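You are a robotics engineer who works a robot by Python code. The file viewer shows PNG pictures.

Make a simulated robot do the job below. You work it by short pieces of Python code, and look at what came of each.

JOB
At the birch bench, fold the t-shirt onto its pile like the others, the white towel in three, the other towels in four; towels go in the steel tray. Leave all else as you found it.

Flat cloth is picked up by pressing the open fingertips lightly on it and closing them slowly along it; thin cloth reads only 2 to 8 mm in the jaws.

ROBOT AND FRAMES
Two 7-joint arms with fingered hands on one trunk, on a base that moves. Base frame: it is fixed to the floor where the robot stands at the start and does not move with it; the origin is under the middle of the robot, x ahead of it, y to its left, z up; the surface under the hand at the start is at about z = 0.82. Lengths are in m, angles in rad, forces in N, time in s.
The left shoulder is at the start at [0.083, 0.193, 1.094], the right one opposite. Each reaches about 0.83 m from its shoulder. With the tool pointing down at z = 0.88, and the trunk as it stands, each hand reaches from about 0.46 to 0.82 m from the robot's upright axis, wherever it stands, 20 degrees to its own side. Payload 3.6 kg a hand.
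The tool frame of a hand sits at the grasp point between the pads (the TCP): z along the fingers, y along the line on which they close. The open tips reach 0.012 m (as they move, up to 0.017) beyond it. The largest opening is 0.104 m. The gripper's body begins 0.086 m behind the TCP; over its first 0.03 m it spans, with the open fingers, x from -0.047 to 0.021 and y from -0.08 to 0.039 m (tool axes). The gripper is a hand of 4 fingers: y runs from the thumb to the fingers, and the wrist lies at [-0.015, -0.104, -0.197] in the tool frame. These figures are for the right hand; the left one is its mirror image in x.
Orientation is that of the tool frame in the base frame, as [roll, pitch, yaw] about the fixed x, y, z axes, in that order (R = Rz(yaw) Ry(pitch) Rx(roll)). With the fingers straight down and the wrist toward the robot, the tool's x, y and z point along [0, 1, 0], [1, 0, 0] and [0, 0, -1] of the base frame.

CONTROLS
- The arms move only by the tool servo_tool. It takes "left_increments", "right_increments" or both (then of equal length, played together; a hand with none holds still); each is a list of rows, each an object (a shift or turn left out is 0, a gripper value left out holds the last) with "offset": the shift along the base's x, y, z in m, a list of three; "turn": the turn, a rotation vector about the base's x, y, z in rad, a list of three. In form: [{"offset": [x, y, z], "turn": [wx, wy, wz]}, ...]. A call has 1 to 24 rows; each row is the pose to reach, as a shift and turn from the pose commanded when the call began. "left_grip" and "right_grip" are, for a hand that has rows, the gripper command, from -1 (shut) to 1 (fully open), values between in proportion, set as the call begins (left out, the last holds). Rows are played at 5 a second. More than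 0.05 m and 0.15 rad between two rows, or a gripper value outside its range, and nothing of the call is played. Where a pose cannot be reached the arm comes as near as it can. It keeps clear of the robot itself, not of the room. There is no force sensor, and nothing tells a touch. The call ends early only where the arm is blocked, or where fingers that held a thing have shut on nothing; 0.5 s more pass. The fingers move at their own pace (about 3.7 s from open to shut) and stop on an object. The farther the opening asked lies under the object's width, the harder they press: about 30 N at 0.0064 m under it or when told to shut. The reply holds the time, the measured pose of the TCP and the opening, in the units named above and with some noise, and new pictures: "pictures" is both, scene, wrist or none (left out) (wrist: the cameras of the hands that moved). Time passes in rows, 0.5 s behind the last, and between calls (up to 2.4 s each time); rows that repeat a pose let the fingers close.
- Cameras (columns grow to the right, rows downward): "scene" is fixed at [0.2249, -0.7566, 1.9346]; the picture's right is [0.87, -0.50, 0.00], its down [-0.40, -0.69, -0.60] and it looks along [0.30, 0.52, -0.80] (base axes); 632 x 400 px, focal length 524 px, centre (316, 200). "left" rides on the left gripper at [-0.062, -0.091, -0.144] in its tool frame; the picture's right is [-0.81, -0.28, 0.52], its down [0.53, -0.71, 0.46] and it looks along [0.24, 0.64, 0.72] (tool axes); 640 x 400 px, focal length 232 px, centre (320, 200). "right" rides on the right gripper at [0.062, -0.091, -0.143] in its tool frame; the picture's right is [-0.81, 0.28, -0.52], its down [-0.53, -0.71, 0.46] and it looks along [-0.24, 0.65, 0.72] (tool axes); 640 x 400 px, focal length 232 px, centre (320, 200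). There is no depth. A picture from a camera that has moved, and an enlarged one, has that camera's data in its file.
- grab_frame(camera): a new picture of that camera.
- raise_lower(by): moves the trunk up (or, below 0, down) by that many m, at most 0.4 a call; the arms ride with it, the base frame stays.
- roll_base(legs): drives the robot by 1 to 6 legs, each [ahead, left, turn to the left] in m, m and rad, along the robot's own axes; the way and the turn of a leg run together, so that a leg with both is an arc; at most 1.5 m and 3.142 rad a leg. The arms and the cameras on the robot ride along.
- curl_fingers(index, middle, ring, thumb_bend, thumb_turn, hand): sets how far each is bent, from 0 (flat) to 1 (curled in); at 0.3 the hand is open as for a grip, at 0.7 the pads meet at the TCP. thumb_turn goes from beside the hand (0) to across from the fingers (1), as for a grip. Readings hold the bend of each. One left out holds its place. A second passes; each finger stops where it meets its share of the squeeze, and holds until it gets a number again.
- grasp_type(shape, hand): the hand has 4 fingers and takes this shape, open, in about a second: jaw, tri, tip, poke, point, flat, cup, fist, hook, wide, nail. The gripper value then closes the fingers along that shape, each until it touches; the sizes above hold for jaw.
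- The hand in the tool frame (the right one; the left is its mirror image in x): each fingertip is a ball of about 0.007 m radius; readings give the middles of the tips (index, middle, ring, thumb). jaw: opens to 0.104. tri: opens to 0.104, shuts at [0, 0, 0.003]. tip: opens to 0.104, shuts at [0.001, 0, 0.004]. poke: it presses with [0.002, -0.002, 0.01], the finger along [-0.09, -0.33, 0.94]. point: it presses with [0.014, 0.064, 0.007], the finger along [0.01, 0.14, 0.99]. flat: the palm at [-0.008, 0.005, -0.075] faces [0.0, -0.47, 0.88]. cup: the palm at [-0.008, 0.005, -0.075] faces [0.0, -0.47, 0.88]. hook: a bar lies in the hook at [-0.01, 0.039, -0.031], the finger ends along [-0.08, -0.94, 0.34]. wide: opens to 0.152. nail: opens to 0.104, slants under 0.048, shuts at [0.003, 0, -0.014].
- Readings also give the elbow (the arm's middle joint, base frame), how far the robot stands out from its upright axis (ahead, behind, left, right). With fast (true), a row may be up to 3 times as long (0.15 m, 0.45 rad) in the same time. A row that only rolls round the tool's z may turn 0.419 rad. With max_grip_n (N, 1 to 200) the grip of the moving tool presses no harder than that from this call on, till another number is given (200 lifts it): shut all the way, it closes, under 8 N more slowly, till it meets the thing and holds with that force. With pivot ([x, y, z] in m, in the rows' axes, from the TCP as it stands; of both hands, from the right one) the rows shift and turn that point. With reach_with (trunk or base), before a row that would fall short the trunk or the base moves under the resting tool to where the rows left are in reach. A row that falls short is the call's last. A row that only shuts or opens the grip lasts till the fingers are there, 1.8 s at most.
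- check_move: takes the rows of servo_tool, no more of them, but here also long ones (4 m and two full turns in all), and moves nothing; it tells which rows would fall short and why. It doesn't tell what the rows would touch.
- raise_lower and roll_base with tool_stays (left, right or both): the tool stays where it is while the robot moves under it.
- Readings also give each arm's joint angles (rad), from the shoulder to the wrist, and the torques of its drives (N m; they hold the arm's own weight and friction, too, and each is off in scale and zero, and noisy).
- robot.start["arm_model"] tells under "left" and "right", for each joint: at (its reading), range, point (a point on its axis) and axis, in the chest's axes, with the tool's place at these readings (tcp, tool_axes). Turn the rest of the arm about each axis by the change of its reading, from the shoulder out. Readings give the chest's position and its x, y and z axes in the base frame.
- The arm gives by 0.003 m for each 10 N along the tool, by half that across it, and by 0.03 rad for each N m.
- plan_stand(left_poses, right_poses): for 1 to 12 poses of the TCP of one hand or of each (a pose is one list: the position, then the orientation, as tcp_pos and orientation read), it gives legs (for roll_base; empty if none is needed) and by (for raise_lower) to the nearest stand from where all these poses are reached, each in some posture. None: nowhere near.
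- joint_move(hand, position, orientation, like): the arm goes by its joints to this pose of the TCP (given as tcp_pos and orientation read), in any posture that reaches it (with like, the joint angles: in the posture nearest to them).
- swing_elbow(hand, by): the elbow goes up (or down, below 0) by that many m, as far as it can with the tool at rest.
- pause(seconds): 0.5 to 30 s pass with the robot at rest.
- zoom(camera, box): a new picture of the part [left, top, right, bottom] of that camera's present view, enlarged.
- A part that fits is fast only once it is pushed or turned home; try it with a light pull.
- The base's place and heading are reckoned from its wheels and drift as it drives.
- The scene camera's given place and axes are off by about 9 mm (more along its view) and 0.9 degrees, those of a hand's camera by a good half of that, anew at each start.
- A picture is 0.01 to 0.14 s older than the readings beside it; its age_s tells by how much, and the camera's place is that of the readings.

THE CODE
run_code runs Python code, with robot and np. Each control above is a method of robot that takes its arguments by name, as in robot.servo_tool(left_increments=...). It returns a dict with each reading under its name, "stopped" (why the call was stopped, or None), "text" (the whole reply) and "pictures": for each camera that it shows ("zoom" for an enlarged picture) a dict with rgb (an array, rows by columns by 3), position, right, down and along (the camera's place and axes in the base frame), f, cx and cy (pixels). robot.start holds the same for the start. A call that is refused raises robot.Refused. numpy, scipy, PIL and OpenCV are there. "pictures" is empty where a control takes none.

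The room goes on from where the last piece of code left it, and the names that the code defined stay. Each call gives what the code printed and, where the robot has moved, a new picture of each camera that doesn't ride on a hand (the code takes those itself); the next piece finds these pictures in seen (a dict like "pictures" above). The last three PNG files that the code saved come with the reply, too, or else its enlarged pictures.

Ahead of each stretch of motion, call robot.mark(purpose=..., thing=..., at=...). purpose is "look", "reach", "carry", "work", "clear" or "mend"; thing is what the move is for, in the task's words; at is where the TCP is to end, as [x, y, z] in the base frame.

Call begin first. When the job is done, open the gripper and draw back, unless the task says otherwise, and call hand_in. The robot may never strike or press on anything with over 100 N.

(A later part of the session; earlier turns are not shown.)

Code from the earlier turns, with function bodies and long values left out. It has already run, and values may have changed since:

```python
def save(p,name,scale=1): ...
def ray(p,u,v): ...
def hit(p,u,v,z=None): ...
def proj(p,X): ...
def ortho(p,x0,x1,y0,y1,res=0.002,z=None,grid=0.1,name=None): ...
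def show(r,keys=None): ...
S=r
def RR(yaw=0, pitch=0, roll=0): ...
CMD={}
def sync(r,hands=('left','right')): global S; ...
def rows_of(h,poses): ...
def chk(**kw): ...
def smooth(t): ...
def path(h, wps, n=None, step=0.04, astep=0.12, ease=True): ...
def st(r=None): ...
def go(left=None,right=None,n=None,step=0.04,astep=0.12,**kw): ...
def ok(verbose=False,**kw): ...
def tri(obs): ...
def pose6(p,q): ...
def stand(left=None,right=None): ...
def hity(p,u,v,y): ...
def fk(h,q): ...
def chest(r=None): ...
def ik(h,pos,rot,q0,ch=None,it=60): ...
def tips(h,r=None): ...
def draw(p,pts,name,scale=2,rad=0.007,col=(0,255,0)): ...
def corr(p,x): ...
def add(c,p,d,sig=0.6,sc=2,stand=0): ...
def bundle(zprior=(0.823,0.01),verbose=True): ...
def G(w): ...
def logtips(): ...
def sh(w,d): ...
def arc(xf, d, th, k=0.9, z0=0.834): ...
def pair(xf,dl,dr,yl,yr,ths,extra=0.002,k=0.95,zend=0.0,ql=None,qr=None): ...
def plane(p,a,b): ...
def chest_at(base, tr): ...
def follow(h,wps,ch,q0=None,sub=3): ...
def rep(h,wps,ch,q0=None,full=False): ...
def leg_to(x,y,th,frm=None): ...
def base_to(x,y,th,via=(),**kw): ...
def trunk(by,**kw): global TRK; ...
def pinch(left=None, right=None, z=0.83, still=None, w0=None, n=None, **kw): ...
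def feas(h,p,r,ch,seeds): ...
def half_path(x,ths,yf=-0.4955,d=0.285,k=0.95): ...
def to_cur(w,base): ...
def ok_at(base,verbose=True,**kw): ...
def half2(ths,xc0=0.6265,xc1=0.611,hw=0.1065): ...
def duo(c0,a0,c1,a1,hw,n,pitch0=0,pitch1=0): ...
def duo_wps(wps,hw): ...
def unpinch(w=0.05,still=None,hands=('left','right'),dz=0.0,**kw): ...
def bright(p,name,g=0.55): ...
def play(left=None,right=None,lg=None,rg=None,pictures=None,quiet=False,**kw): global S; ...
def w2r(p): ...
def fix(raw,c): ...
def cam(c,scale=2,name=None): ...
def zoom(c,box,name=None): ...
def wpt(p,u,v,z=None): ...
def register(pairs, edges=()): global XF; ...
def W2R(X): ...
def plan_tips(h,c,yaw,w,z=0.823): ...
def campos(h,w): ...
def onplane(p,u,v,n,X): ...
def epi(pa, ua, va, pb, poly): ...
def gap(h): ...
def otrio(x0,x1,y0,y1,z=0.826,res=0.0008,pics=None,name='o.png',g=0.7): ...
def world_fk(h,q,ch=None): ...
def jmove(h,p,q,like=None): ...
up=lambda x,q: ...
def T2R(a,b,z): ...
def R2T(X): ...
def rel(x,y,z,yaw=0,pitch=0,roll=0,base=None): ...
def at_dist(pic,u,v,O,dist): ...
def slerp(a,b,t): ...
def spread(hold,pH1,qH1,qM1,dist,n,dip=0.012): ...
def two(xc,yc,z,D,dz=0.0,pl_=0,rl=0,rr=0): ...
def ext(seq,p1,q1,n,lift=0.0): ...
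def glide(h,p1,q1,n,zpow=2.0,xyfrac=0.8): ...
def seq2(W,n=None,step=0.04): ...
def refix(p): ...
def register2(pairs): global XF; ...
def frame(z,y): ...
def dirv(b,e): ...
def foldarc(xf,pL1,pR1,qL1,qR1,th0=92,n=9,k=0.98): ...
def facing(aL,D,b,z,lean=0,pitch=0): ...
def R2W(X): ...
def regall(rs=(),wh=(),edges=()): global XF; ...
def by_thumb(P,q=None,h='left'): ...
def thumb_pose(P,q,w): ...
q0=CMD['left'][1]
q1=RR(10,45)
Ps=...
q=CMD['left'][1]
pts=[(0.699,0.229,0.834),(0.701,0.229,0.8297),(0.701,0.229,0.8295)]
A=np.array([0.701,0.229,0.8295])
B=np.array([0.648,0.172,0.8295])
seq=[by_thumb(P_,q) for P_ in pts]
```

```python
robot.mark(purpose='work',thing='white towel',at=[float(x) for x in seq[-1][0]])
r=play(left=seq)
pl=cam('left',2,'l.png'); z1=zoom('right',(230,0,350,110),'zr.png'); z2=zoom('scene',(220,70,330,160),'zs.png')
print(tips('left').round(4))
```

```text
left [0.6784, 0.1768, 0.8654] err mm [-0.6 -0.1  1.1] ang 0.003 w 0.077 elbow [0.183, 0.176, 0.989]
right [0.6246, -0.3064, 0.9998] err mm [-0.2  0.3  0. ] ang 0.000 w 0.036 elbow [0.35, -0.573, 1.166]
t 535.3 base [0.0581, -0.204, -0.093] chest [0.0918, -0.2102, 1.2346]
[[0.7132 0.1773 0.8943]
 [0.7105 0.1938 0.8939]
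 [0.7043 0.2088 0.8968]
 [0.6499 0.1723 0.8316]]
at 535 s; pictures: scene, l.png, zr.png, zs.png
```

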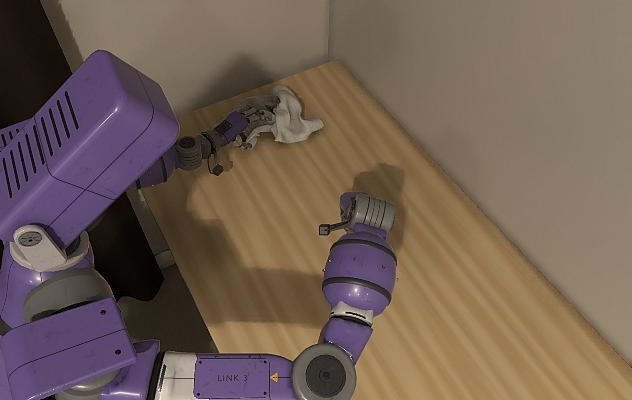

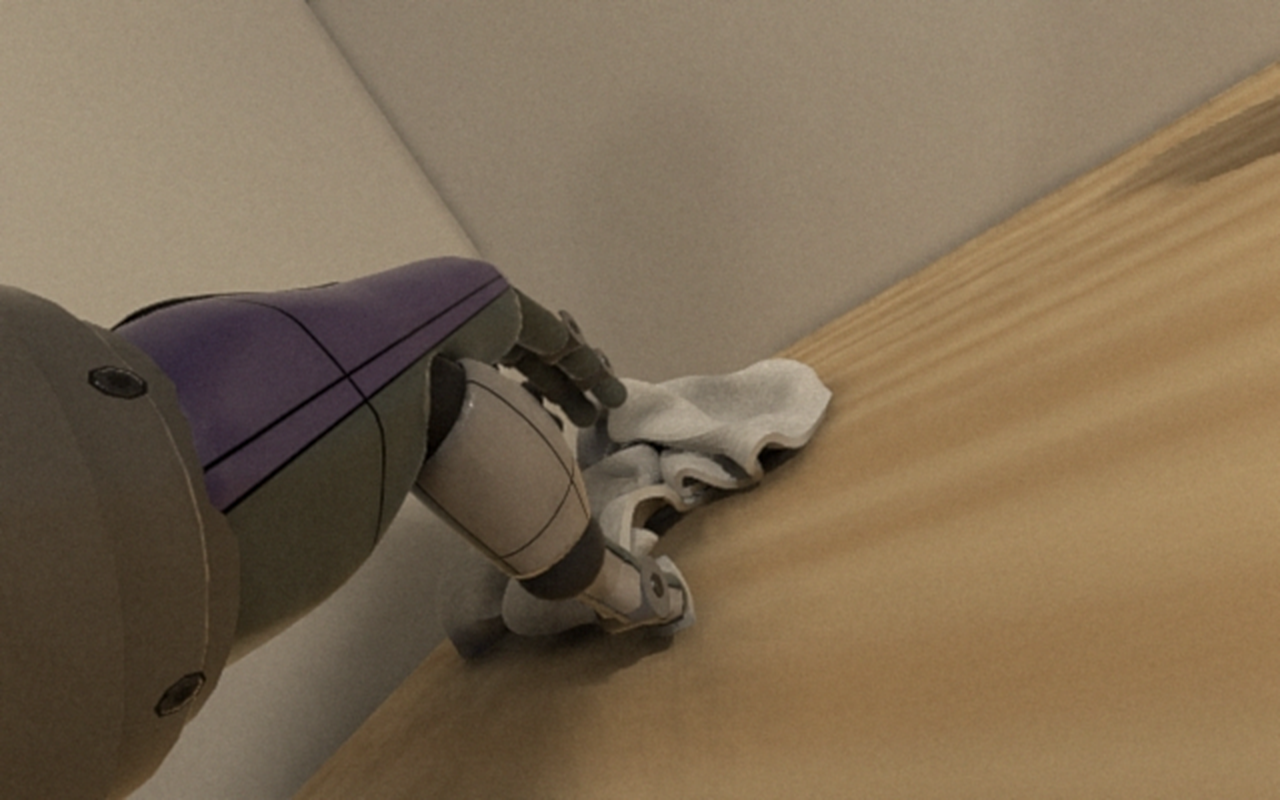

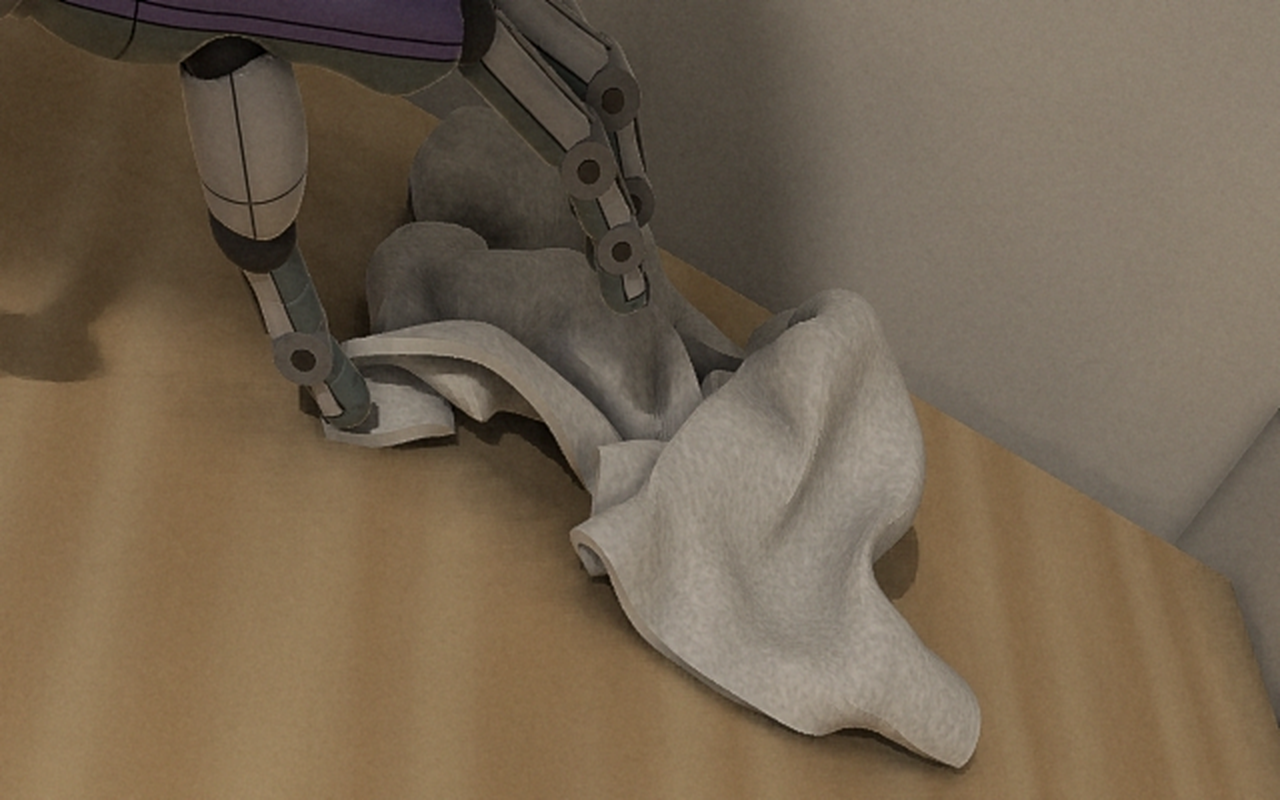

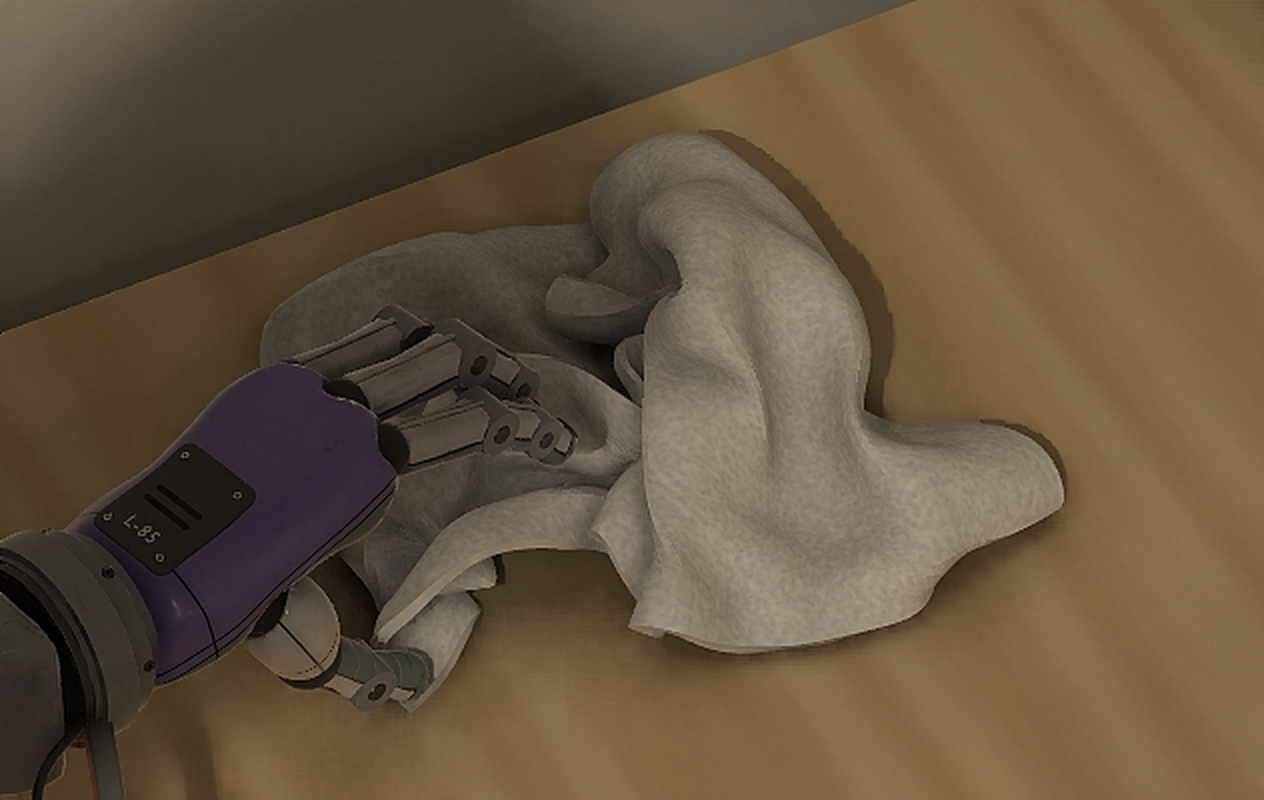

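```python
za=zoom('right',(252,22,300,52),'zr.png'); zb=zoom('scene',(238,122,282,154),'zs.png'); zc=zoom('left',(240,220,380,340),'zl.png')
for p,n in((za,'zr.png'),(zb,'zs.png'),(zc,'zl.png')): bright(p,n,0.7)
print(za['position'],zb['position'],zc['position'],za['rgb'].shape,zb['rgb'].shape,zc['rgb'].shape)
```

```text
[ 0.5301845  -0.35547814  1.13936036] [ 0.19741004 -0.77687507  1.93964531] [0.52466321 0.08460175 0.89770779] (400, 640, 3) (400, 632, 3) (400, 640, 3)
at 535 s; pictures: zr.png, zs.png, zl.png
```

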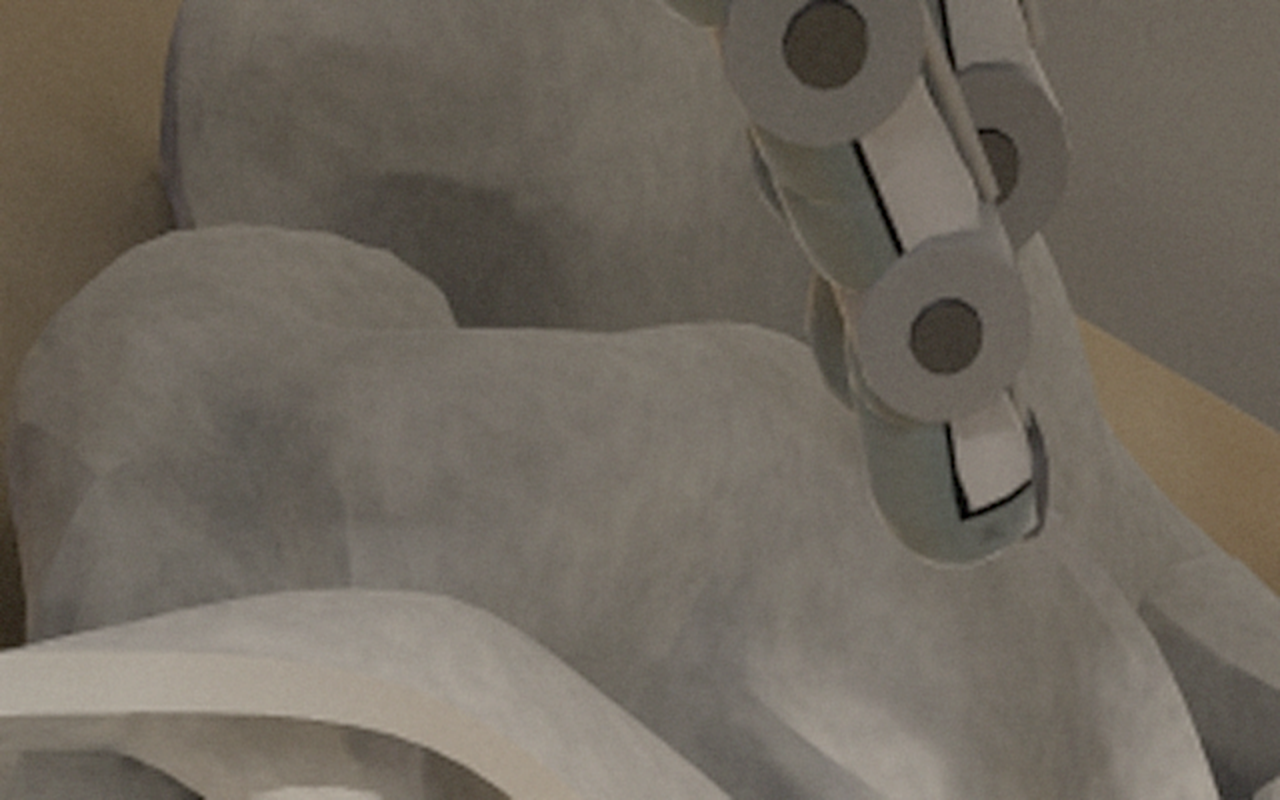

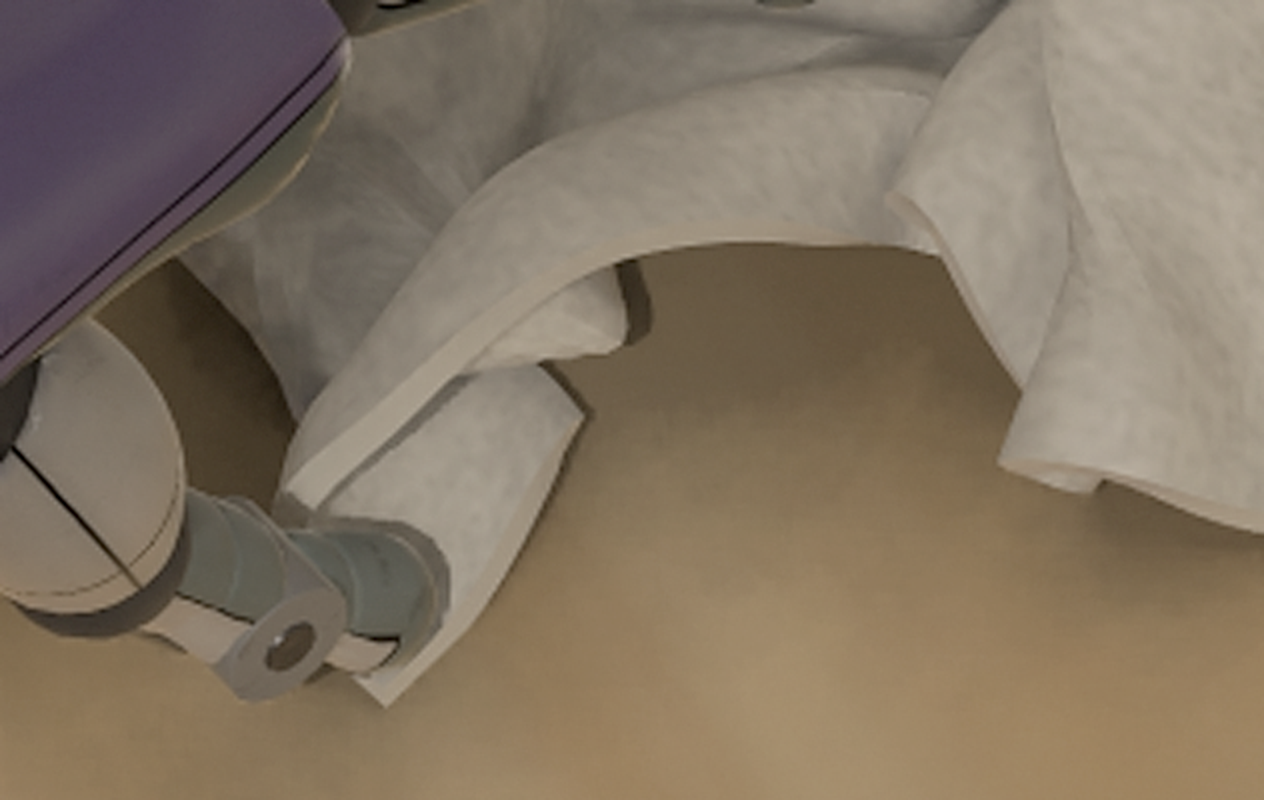

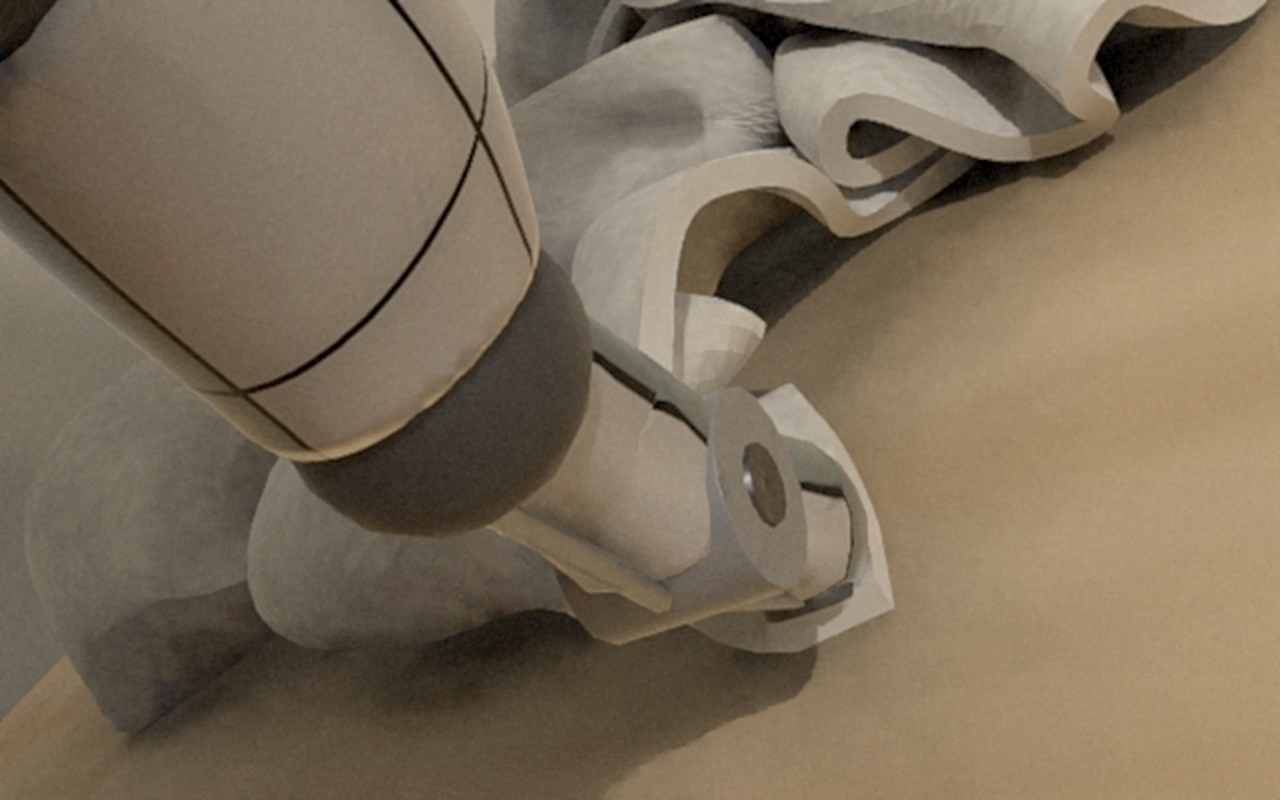

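```python
za=zoom('right',(236,38,288,70),'zr.png'); bright(za,'zr.png',0.7)
print(tri([(zb,386/2,707/2),(zc,893/2,607/2)]), hit(zb,386/2,707/2,0.825), hit(zc,893/2,607/2,0.825))
print(proj(zb,tips('left')[3])[0]*2,proj(zc,tips('left')[3])[0]*2,proj(za,tips('left')[3])[0]*2)
```

```text
(array([0.6445, 0.1648, 0.8215]), [array([2.4, 3.5]), array([-5.2, -0.8])]) [0.64316761 0.16309254 0.825     ] [0.63816965 0.15979044 0.825     ]
[390.05600176 594.90302592] [775.74726378 507.82259975] [327.29939969 392.15007652]
at 535 s; pictures: zr.png
```

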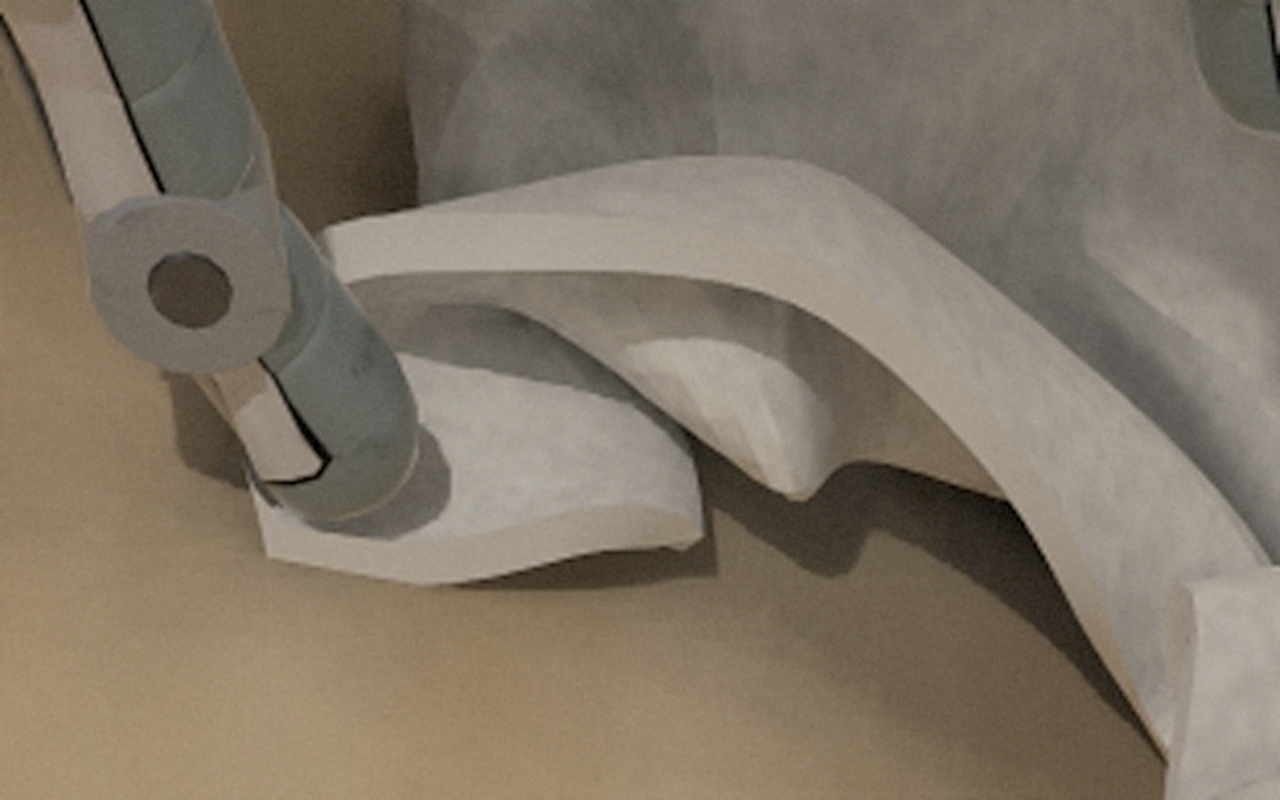

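```python
print('corner',tri([(zb,386/2,707/2),(zc,893/2,607/2),(za,267/2,556/2)]))
print('delta end',tri([(zb,583/2,415/2),(zc,790/2,385/2),(za,700/2,530/2)]))
print('nub',tri([(zb,622/2,345/2),(zc,765/2,325/2),(za,795/2,497/2)]))
pb=[(300,490),(450,375),(560,275),(650,240),(800,237),(930,250)]
for u,v in [(340,255),(420,243),(500,240),(600,243),(700,250),(830,290),(950,410),(1050,540),(1160,750)]:
    print((u,v),epi(za,u,v,zb,pb))
otrio(0.60,0.80,0.12,0.30,0.826,0.0004,pics=[zb,za],name='o.png')
```

```text
corner (array([0.6469, 0.1666, 0.819 ]), [array([8.5, 1.4]), array([-3.3,  2.9]), array([-5.4, -6.2])])
delta end (array([0.6867, 0.1869, 0.826 ]), [array([8.8, 2.6]), array([-2.8,  2.4]), array([-4.3, -7.3])])
nub (array([0.6942, 0.1894, 0.8314]), [array([9.2, 2. ]), array([-2.1,  2.5]), array([-5. , -8.1])])
(340, 255) (array([0.6519, 0.1922, 0.8325]), 0.6)
(420, 243) (array([0.6572, 0.189 , 0.8383]), 0.4)
(500, 240) (array([0.663 , 0.1871, 0.8427]), 0.5)
(600, 243) (array([0.6707, 0.1862, 0.8467]), 1.1)
(700, 250) (array([0.6792, 0.1871, 0.8494]), 0.9)
(830, 290) (array([0.6909, 0.187 , 0.8511]), 0.7)
(950, 410) (array([0.7048, 0.1868, 0.8456]), 0.3)
(1050, 540) (array([0.718 , 0.1867, 0.8382]), 0.6)
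(1160, 750) (array([0.7394, 0.1957, 0.8178]), 17.9)
at 535 s; pictures: o.png
```

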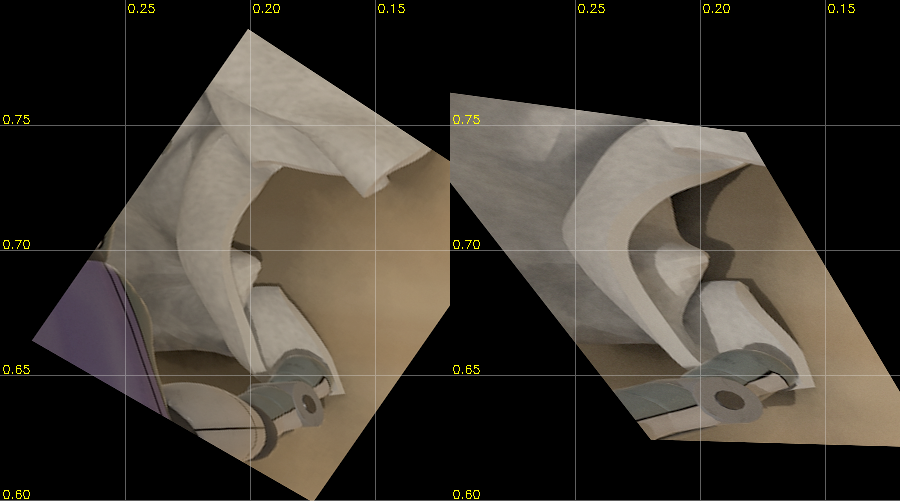

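```python
Pth=np.array([0.6495,0.1722,0.8305])
def swing(yaw1,p1,w1,n=10):
    out=[];w0=0.076
    for k in range(1,n+1):
        t=k/n; a=min(1,t/0.7); yaw=10+(yaw1-10)*a; pit=45+(p1-45)*t**1.5
        w=max(w1,w0-0.0056*k)
        out.append(thumb_pose(Pth,RR(yaw,pit),w))
    return out
for y1 in (50,58,65):
    sq=swing(y1,16,0.05)
    print(y1,ok(True,left=sq)); print(rep('left',sq,chest(),full=(y1==58)))
print(thumb_pose(Pth,CMD['left'][1],0.076)[0],CMD['left'][0],S['left_fingertips'])
print([ (j['range']) for j in robot.start['arm_model']['left']['joints']] if 'joints' in robot.start['arm_model']['left'] else robot.start['arm_model']['left'])
```

```text
50 True
ok ok ok ok ok ok ok ok ok ok
58 True
    [0.68 0.18 0.86] 0.000 [ 0.45  0.69 -0.19  1.51  2.39  0.49 -1.63] [0.19 0.17 0.98]
    [0.68 0.18 0.86] 0.000 [ 0.48  0.65 -0.21  1.53  2.44  0.65 -1.7 ] [0.19 0.16 0.98]
    [0.67 0.19 0.86] 0.000 [ 0.52  0.6  -0.22  1.53  2.47  0.79 -1.75] [0.2  0.15 0.97]
    [0.67 0.19 0.85] 0.000 [ 0.57  0.55 -0.21  1.52  2.49  0.93 -1.8 ] [0.22 0.13 0.97]
    [0.67 0.19 0.85] 0.000 [ 0.62  0.49 -0.21  1.49  2.5   1.06 -1.83] [0.23 0.11 0.96]
    [0.67 0.19 0.85] 0.000 [ 0.69  0.44 -0.19  1.44  2.5   1.17 -1.85] [0.25 0.1  0.96]
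    [0.66 0.2  0.85] 0.000 [ 0.75  0.39 -0.17  1.38  2.5   1.28 -1.85] [0.27 0.08 0.97]
    [0.67 0.2  0.85] 0.000 [ 0.77  0.4  -0.14  1.38  2.58  1.29 -1.91] [0.27 0.08 0.97]
    [0.67 0.2  0.84] 0.000 [ 0.79  0.4  -0.12  1.37  2.65  1.3  -1.96] [0.28 0.09 0.97]
    [0.67 0.2  0.84] 0.000 [ 0.82  0.4  -0.09  1.35  2.73  1.32 -2.02] [0.28 0.09 0.98]
ok ok ok ok ok ok ok ok ok ok
65 True
ok ok ok ok ok ok ok ok ok ok
[0.67966105 0.17701049 0.86473281] [0.67902276 0.17686089 0.86428965] [[-0.0057, 0.0447, 0.0038], [0.011, 0.0446, 0.0043], [0.0269, 0.0443, -0.0002], [0.0006, -0.0443, 0.0035]]
{'at': [1.542, 0.61156, -0.36949, 2.019, 0.75782, -2.00992, 0.60563], 'range': [[-1.15192, 2.96706], [-0.40143, 2.56563], [-2.56563, 2.56563], [0.03491, 2.51327], [-2.86234, 2.86234], [-2.00713, 2.00713], [-3.00197, 3.00197]], 'point': [[0.02, 0.1246, 0.0], [0.02, 0.1926, 0.0], [0.0966, 0.2464, -0.0022], [0.2822, 0.3631, 0.0197], [0.2934, 0.327, 0.1086], [0.2652, 0.2261, 0.2741], [0.3169, 0.2261, 0.2552]], 'axis': [[0.0, -1.0, 0.0], [0.0288, 0.0, 0.9996], [-0.8184, -0.5742, 0.0235], [0.5248, -0.7635, -0.3763], [0.1438, 0.5153, -0.8449], [-0.1954, -0.8222, -0.5347], [-0.9392, 0.0, 0.3433]], 'slides': [False, False, False, False, False, False, False], 'tcp': [0.4601, 0.2111, 0.1653], 'tool_axes': [[-0.0001, 1.0, -0.0001], [0.8394, 0.0001, 0.5435], [0.5435, 0.0, -0.8394]]}
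at 535 s; pictures: scene
```

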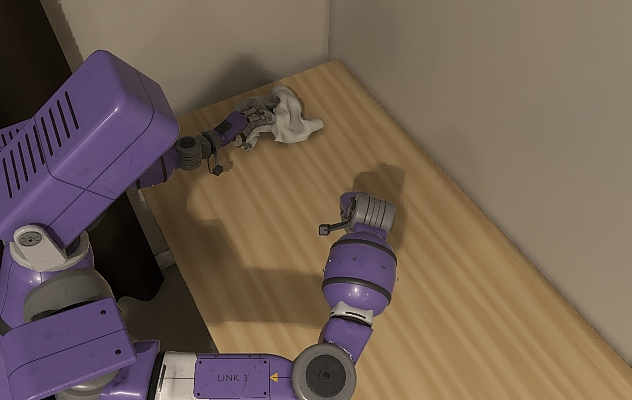

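```python
Pth=np.array([0.6490,0.1722,0.8305])
sq=swing(56,21,0.052,n=9)
full=sq+[thumb_pose(Pth,RR(56,p_),w_) for p_,w_ in((14,0.052),(8,0.052),(8,0.03),(8,0.01),(8,0.004))]
print(ok(True,left=full)); print(rep('left',full,chest(),full=True))
robot.mark(purpose='reach',thing='white towel',at=[float(x) for x in sq[-1][0]])
r=play(left=sq,lg=G(0.052))
pl=cam('left',2,'l.png'); za=zoom('right',(228,24,308,74),'zr.png'); zb=zoom('scene',(228,106,292,152),'zs.png')
bright(za,'zr.png',0.7);bright(zb,'zs.png',0.7)
print(tips('left').round(4),r['left_joint angles'])
```

```text
True
    [0.68 0.18 0.86] 0.000 [ 0.45  0.69 -0.19  1.51  2.39  0.5  -1.63] [0.19 0.17 0.98]
    [0.67 0.18 0.86] 0.000 [ 0.48  0.64 -0.2   1.53  2.43  0.66 -1.7 ] [0.19 0.16 0.98]
    [0.67 0.19 0.86] 0.000 [ 0.52  0.59 -0.21  1.53  2.46  0.82 -1.75] [0.2  0.14 0.97]
    [0.67 0.19 0.85] 0.000 [ 0.57  0.53 -0.21  1.51  2.46  0.96 -1.79] [0.22 0.12 0.96]
    [0.67 0.19 0.85] 0.000 [ 0.63  0.47 -0.2   1.47  2.46  1.09 -1.82] [0.23 0.11 0.96]
    [0.67 0.19 0.85] 0.000 [ 0.7   0.41 -0.18  1.42  2.46  1.2  -1.83] [0.25 0.09 0.96]
    [0.67 0.2  0.85] 0.000 [ 0.73  0.4  -0.16  1.4   2.51  1.24 -1.87] [0.26 0.09 0.96]
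    [0.67 0.2  0.85] 0.000 [ 0.75  0.4  -0.13  1.4   2.58  1.25 -1.93] [0.27 0.09 0.97]
    [0.67 0.2  0.85] 0.000 [ 0.77  0.41 -0.11  1.38  2.66  1.27 -1.98] [0.27 0.09 0.97]
    [0.67 0.2  0.84] 0.000 [ 0.82  0.41 -0.07  1.35  2.78  1.3  -2.07] [0.28 0.09 0.98]
    [0.67 0.2  0.84] 0.000 [ 0.87  0.4  -0.01  1.3   2.86  1.33 -2.16] [0.3  0.09 0.98]
    [0.66 0.19 0.84] 0.000 [ 0.84  0.39 -0.01  1.34  2.85  1.35 -2.16] [0.29 0.08 0.98]
    [0.66 0.18 0.84] 0.000 [ 0.82  0.38 -0.01  1.38  2.84  1.37 -2.15] [0.28 0.08 0.97]
    [0.65 0.18 0.84] 0.000 [ 0.81  0.37 -0.02  1.39  2.84  1.38 -2.15] [0.28 0.08 0.97]
ok ok ok ok ok ok ok ok ok ok ok ok ok ok
left [0.6664, 0.1974, 0.8462] err mm [-0.   0.3  0.7] ang 0.004 w 0.0522 elbow [0.272, 0.083, 0.968]
right [0.6248, -0.3063, 1.0] err mm [0.  0.4 0.2] ang 0.000 w 0.036 elbow [0.35, -0.573, 1.165]
t 537.5 base [0.0581, -0.204, -0.093] chest [0.0923, -0.2102, 1.2337]
[[0.6888 0.2214 0.8538]
 [0.6744 0.2304 0.8542]
 [0.6619 0.2387 0.8592]
 [0.6501 0.1717 0.831 ]] [0.773, 0.387, -0.086, 1.389, 2.637, 1.267, -2.002]
at 538 s; pictures: scene, l.png, zr.png, zs.png
```

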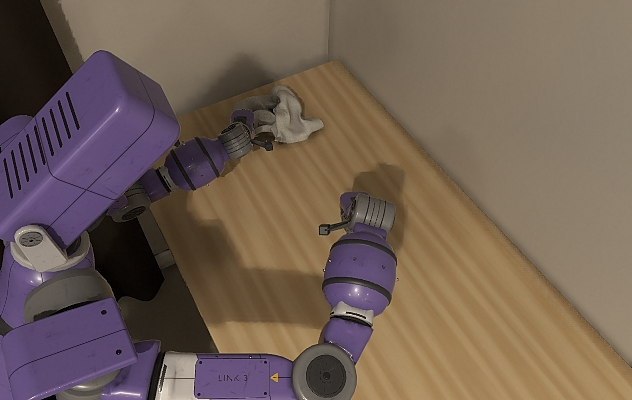

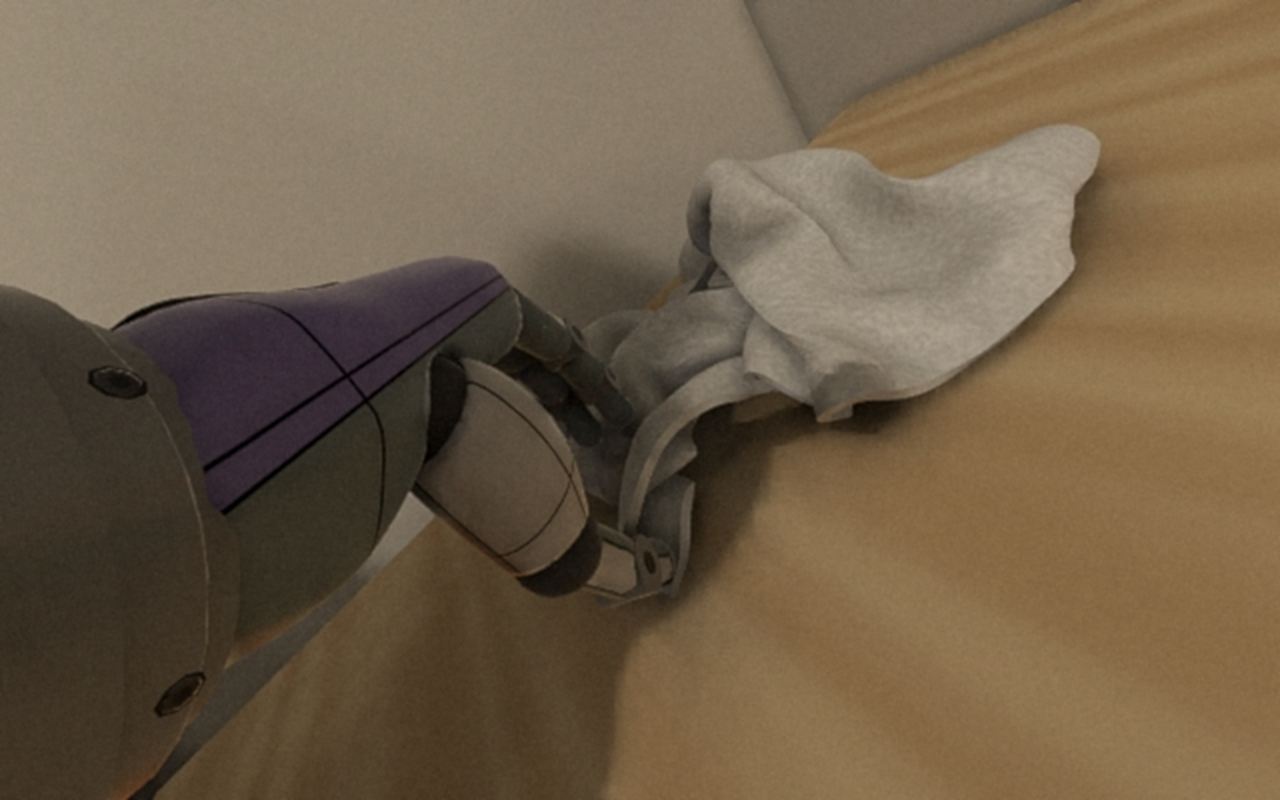

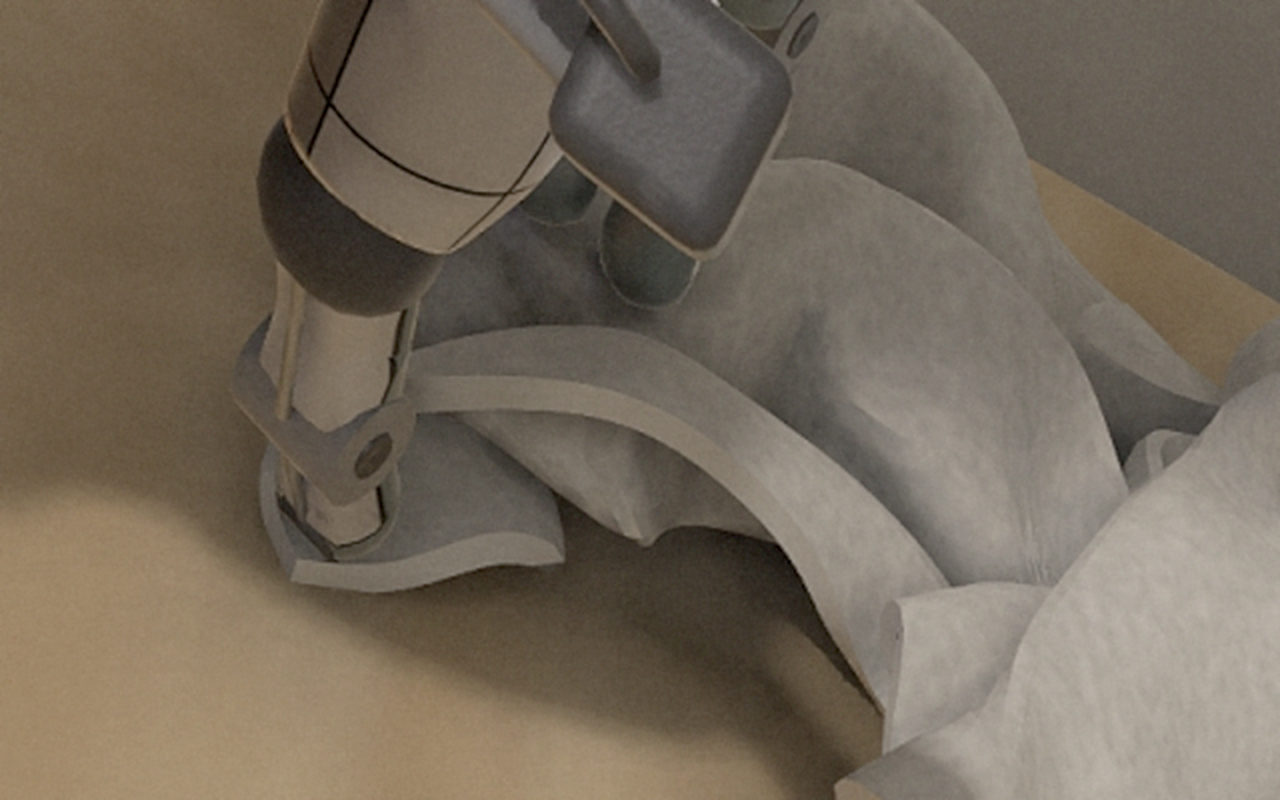

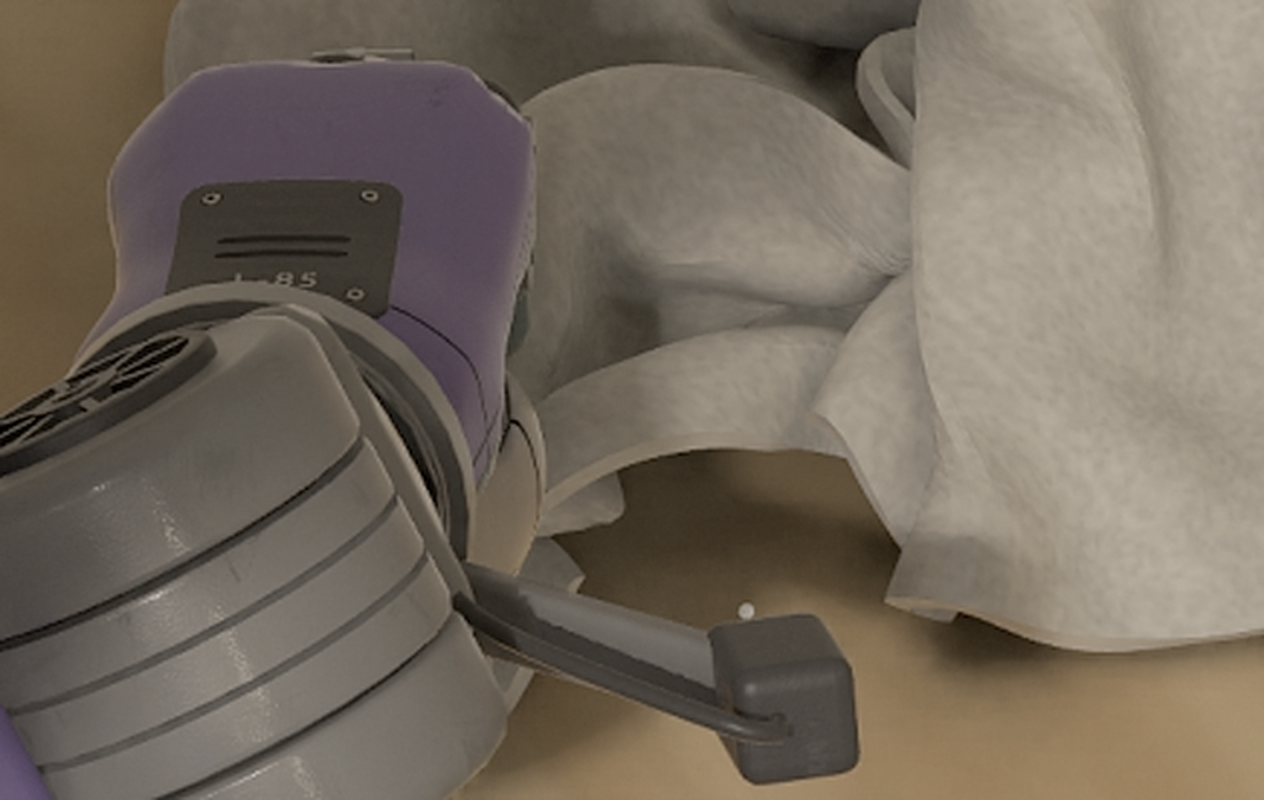

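```python
sq=[thumb_pose(Pth,RR(y_,p_),0.052) for y_,p_ in((58,16),(60,11),(60,9))]
cl=[]
for k in range(1,13):
    w=max(0.004,0.052-0.0056*k); cl.append(thumb_pose(Pth+[0,0,0.0015*min(1,max(0,(k-6)/3))],RR(60,9),w))
print(ok(True,left=sq+cl))
r=play(left=sq)
print(tips('left').round(4))
robot.mark(purpose='reach',thing='white towel',at=[float(x) for x in cl[-1][0]])
if not r.get('bad'):
    r=play(left=cl,lg=-1,max_grip_n=15)
print(gap('left'),tips('left').round(4),r['left_joint angles'])
zc=zoom('left',(240,190,400,330),'zl.png'); za=zoom('right',(228,30,292,70),'zr.png'); bright(za,'zr.png',0.7);bright(zc,'zl.png',0.6)
```

```text
True
left [0.666, 0.2002, 0.8394] err mm [ 0.1 -0.2  0.5] ang 0.002 w 0.0457 elbow [0.303, 0.05, 0.976]
right [0.6247, -0.3062, 0.9999] err mm [-0.1  0.5  0.1] ang 0.000 w 0.036 elbow [0.35, -0.573, 1.165]
t 538.7 base [0.058, -0.204, -0.093] chest [0.0922, -0.2102, 1.2338]
[[0.6857 0.2215 0.8388]
 [0.672  0.2315 0.8419]
 [0.6562 0.2385 0.8443]
 [0.6534 0.1764 0.8331]]
left [0.6543, 0.1805, 0.8393] err mm [0.4 0.7 1.6] ang 0.006 w 0.0103 elbow [0.292, 0.033, 0.965]
right [0.6247, -0.3064, 1.0] err mm [-0.1  0.3  0.2] ang 0.002 w 0.036 elbow [0.35, -0.573, 1.166]
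t 541.5 base [0.0581, -0.204, -0.093] chest [0.0919, -0.2103, 1.2341]
[0.0209 0.0236 0.02   0.0205] [[0.6651 0.1884 0.8368]
 [0.6512 0.1969 0.8377]
 [0.6335 0.2014 0.8396]
 [0.6506 0.1733 0.8371]] [0.843, 0.202, 0.171, 1.374, 2.616, 1.342, -2.238]
at 541 s; pictures: scene, zr.png, zl.png
```

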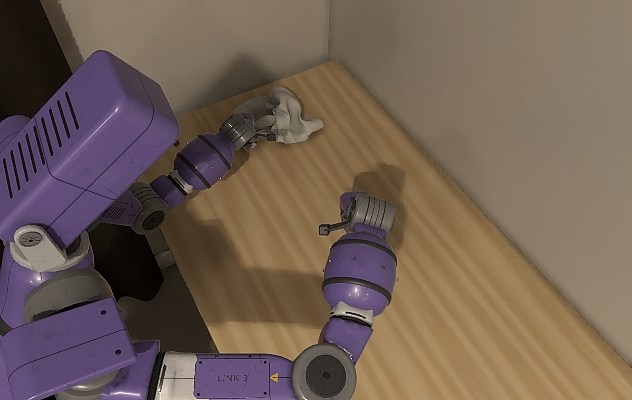

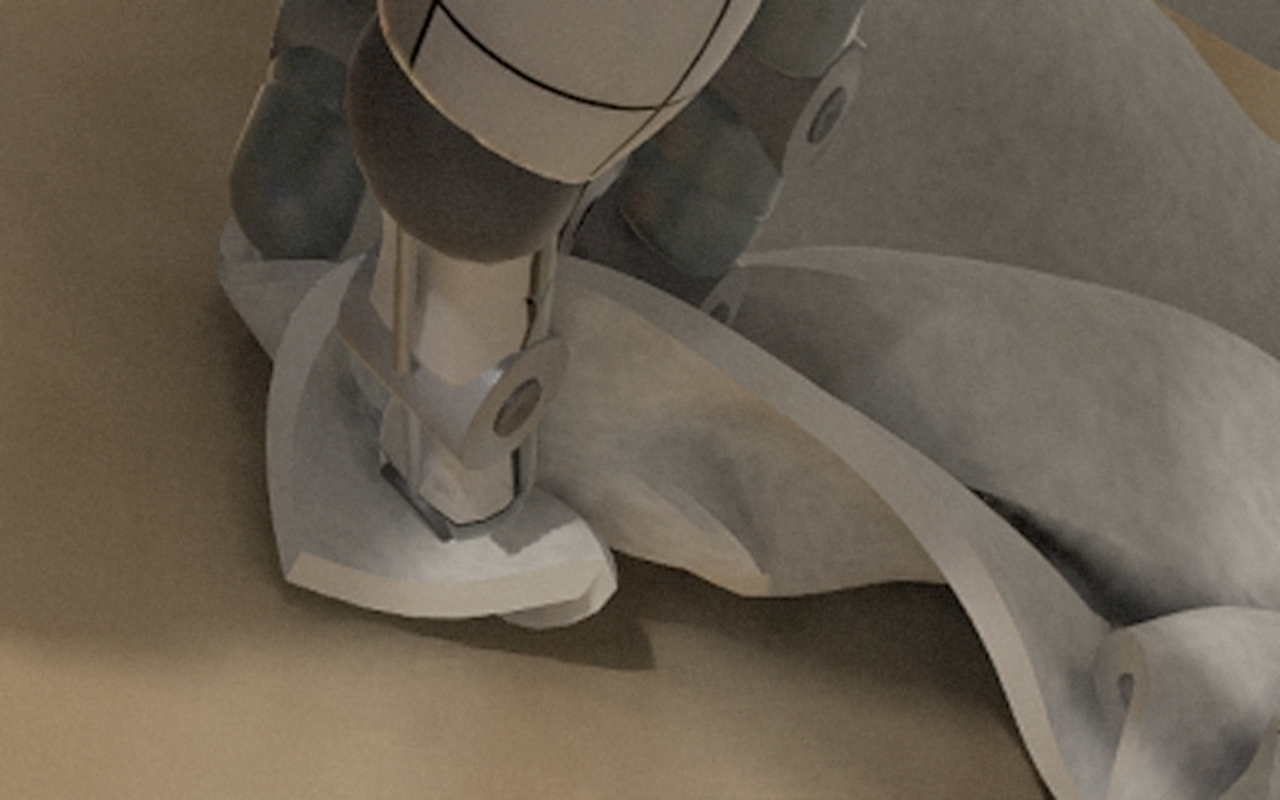

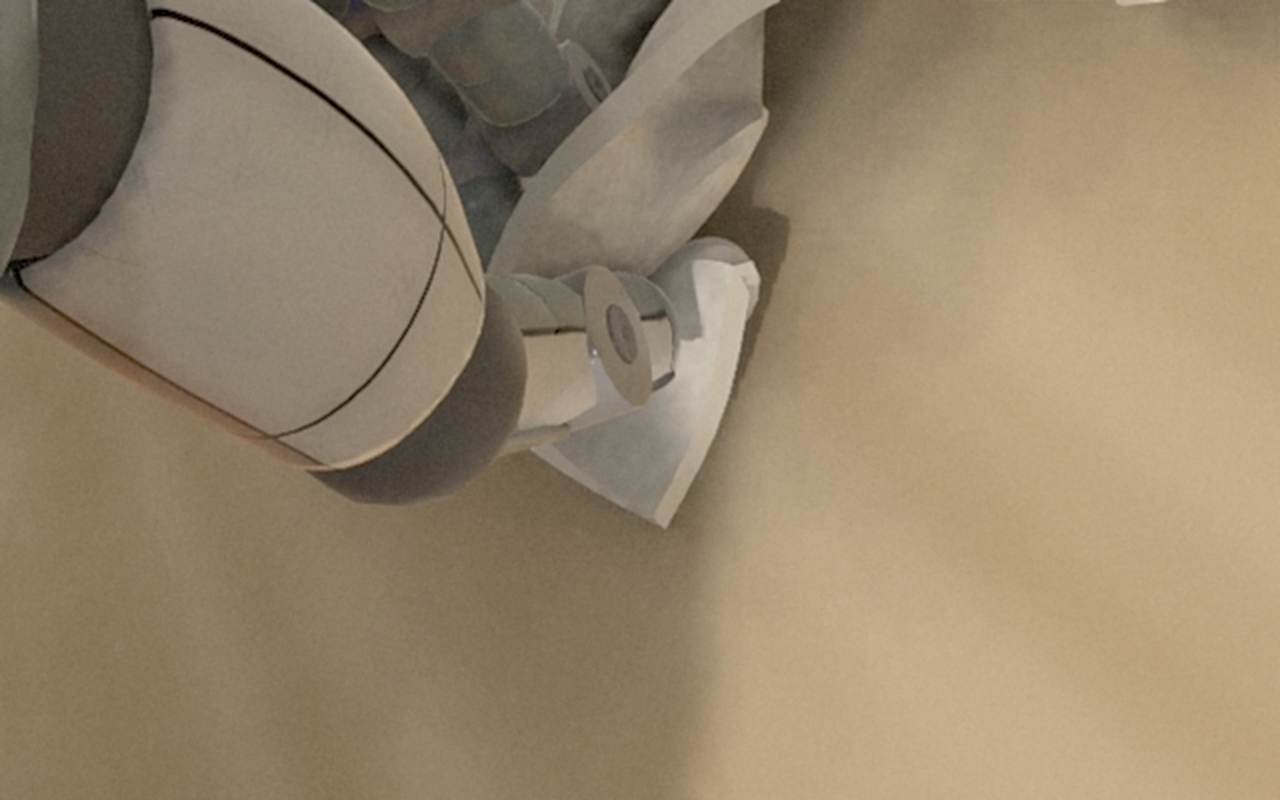

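```python
W=[((0.648,0.172,0.875),RR(56,12)),((0.63,0.13,1.0),RR(38,20)),((0.62,0.03,1.2),RR(12,30)),((0.62,-0.05,1.36),RR(-10,38))]
sq=path('left',W,n=20,step=0.035)
print(ok(True,left=sq)); print(rep('left',sq[1::2],chest(),full=True))
```

```text
left hand would fall short: row 11, 12, 13, 14, 15, 16, 17, 18, 19, 20 (row 11: joint 5, 7 at its end (1 is at the shoulder); short by 0.027 m and 0.07 rad; another posture of the arm reaches the last pose; with reach_with the robot looks for a place from which the rows are in reach)
False
    [0.65 0.17 0.89] 0.000 [ 0.79  0.21  0.15  1.62  2.66  1.42 -2.38] [0.28 0.04 0.96]
    [0.64 0.15 0.95] 0.000 [ 0.76  0.24  0.13  1.83  2.74  1.48 -2.52] [0.27 0.04 0.95]
    [0.63 0.13 1.  ] 0.000 [ 0.77  0.27  0.11  1.99  2.82  1.56 -2.65] [0.27 0.05 0.96]
    [0.63 0.1  1.05] 0.000 [ 0.85  0.22  0.13  2.1   2.86  1.62 -2.81] [0.29 0.04 0.97]
    [0.62 0.08 1.1 ] 0.003 [ 0.96  0.12  0.16  2.18  2.86  1.69 -3.  ] [0.32 0.   0.98]
    [0.62 0.05 1.15] 0.021 [ 1.07  0.13  0.06  2.21  2.86  1.79 -3.  ] [0.35 0.   1.  ]
    [0.62 0.03 1.21] 0.040 [ 1.2   0.12 -0.03  2.22  2.86  1.87 -3.  ] [ 0.37 -0.01  1.03]
    [0.62 0.   1.26] 0.061 [ 1.34  0.07 -0.09  2.2   2.86  1.92 -3.  ] [ 0.4  -0.02  1.07]
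    [ 0.62 -0.02  1.31] 0.081 [ 1.48  0.01 -0.13  2.14  2.86  1.95 -3.  ] [ 0.42 -0.05  1.11]
    [ 0.62 -0.05  1.36] 0.101 [ 1.61 -0.07 -0.14  2.06  2.86  1.95 -3.  ] [ 0.43 -0.07  1.15]
ok ok ok ok 0.003 0.021 0.040 0.061 0.081 0.101
at 541 s; pictures: scene
```

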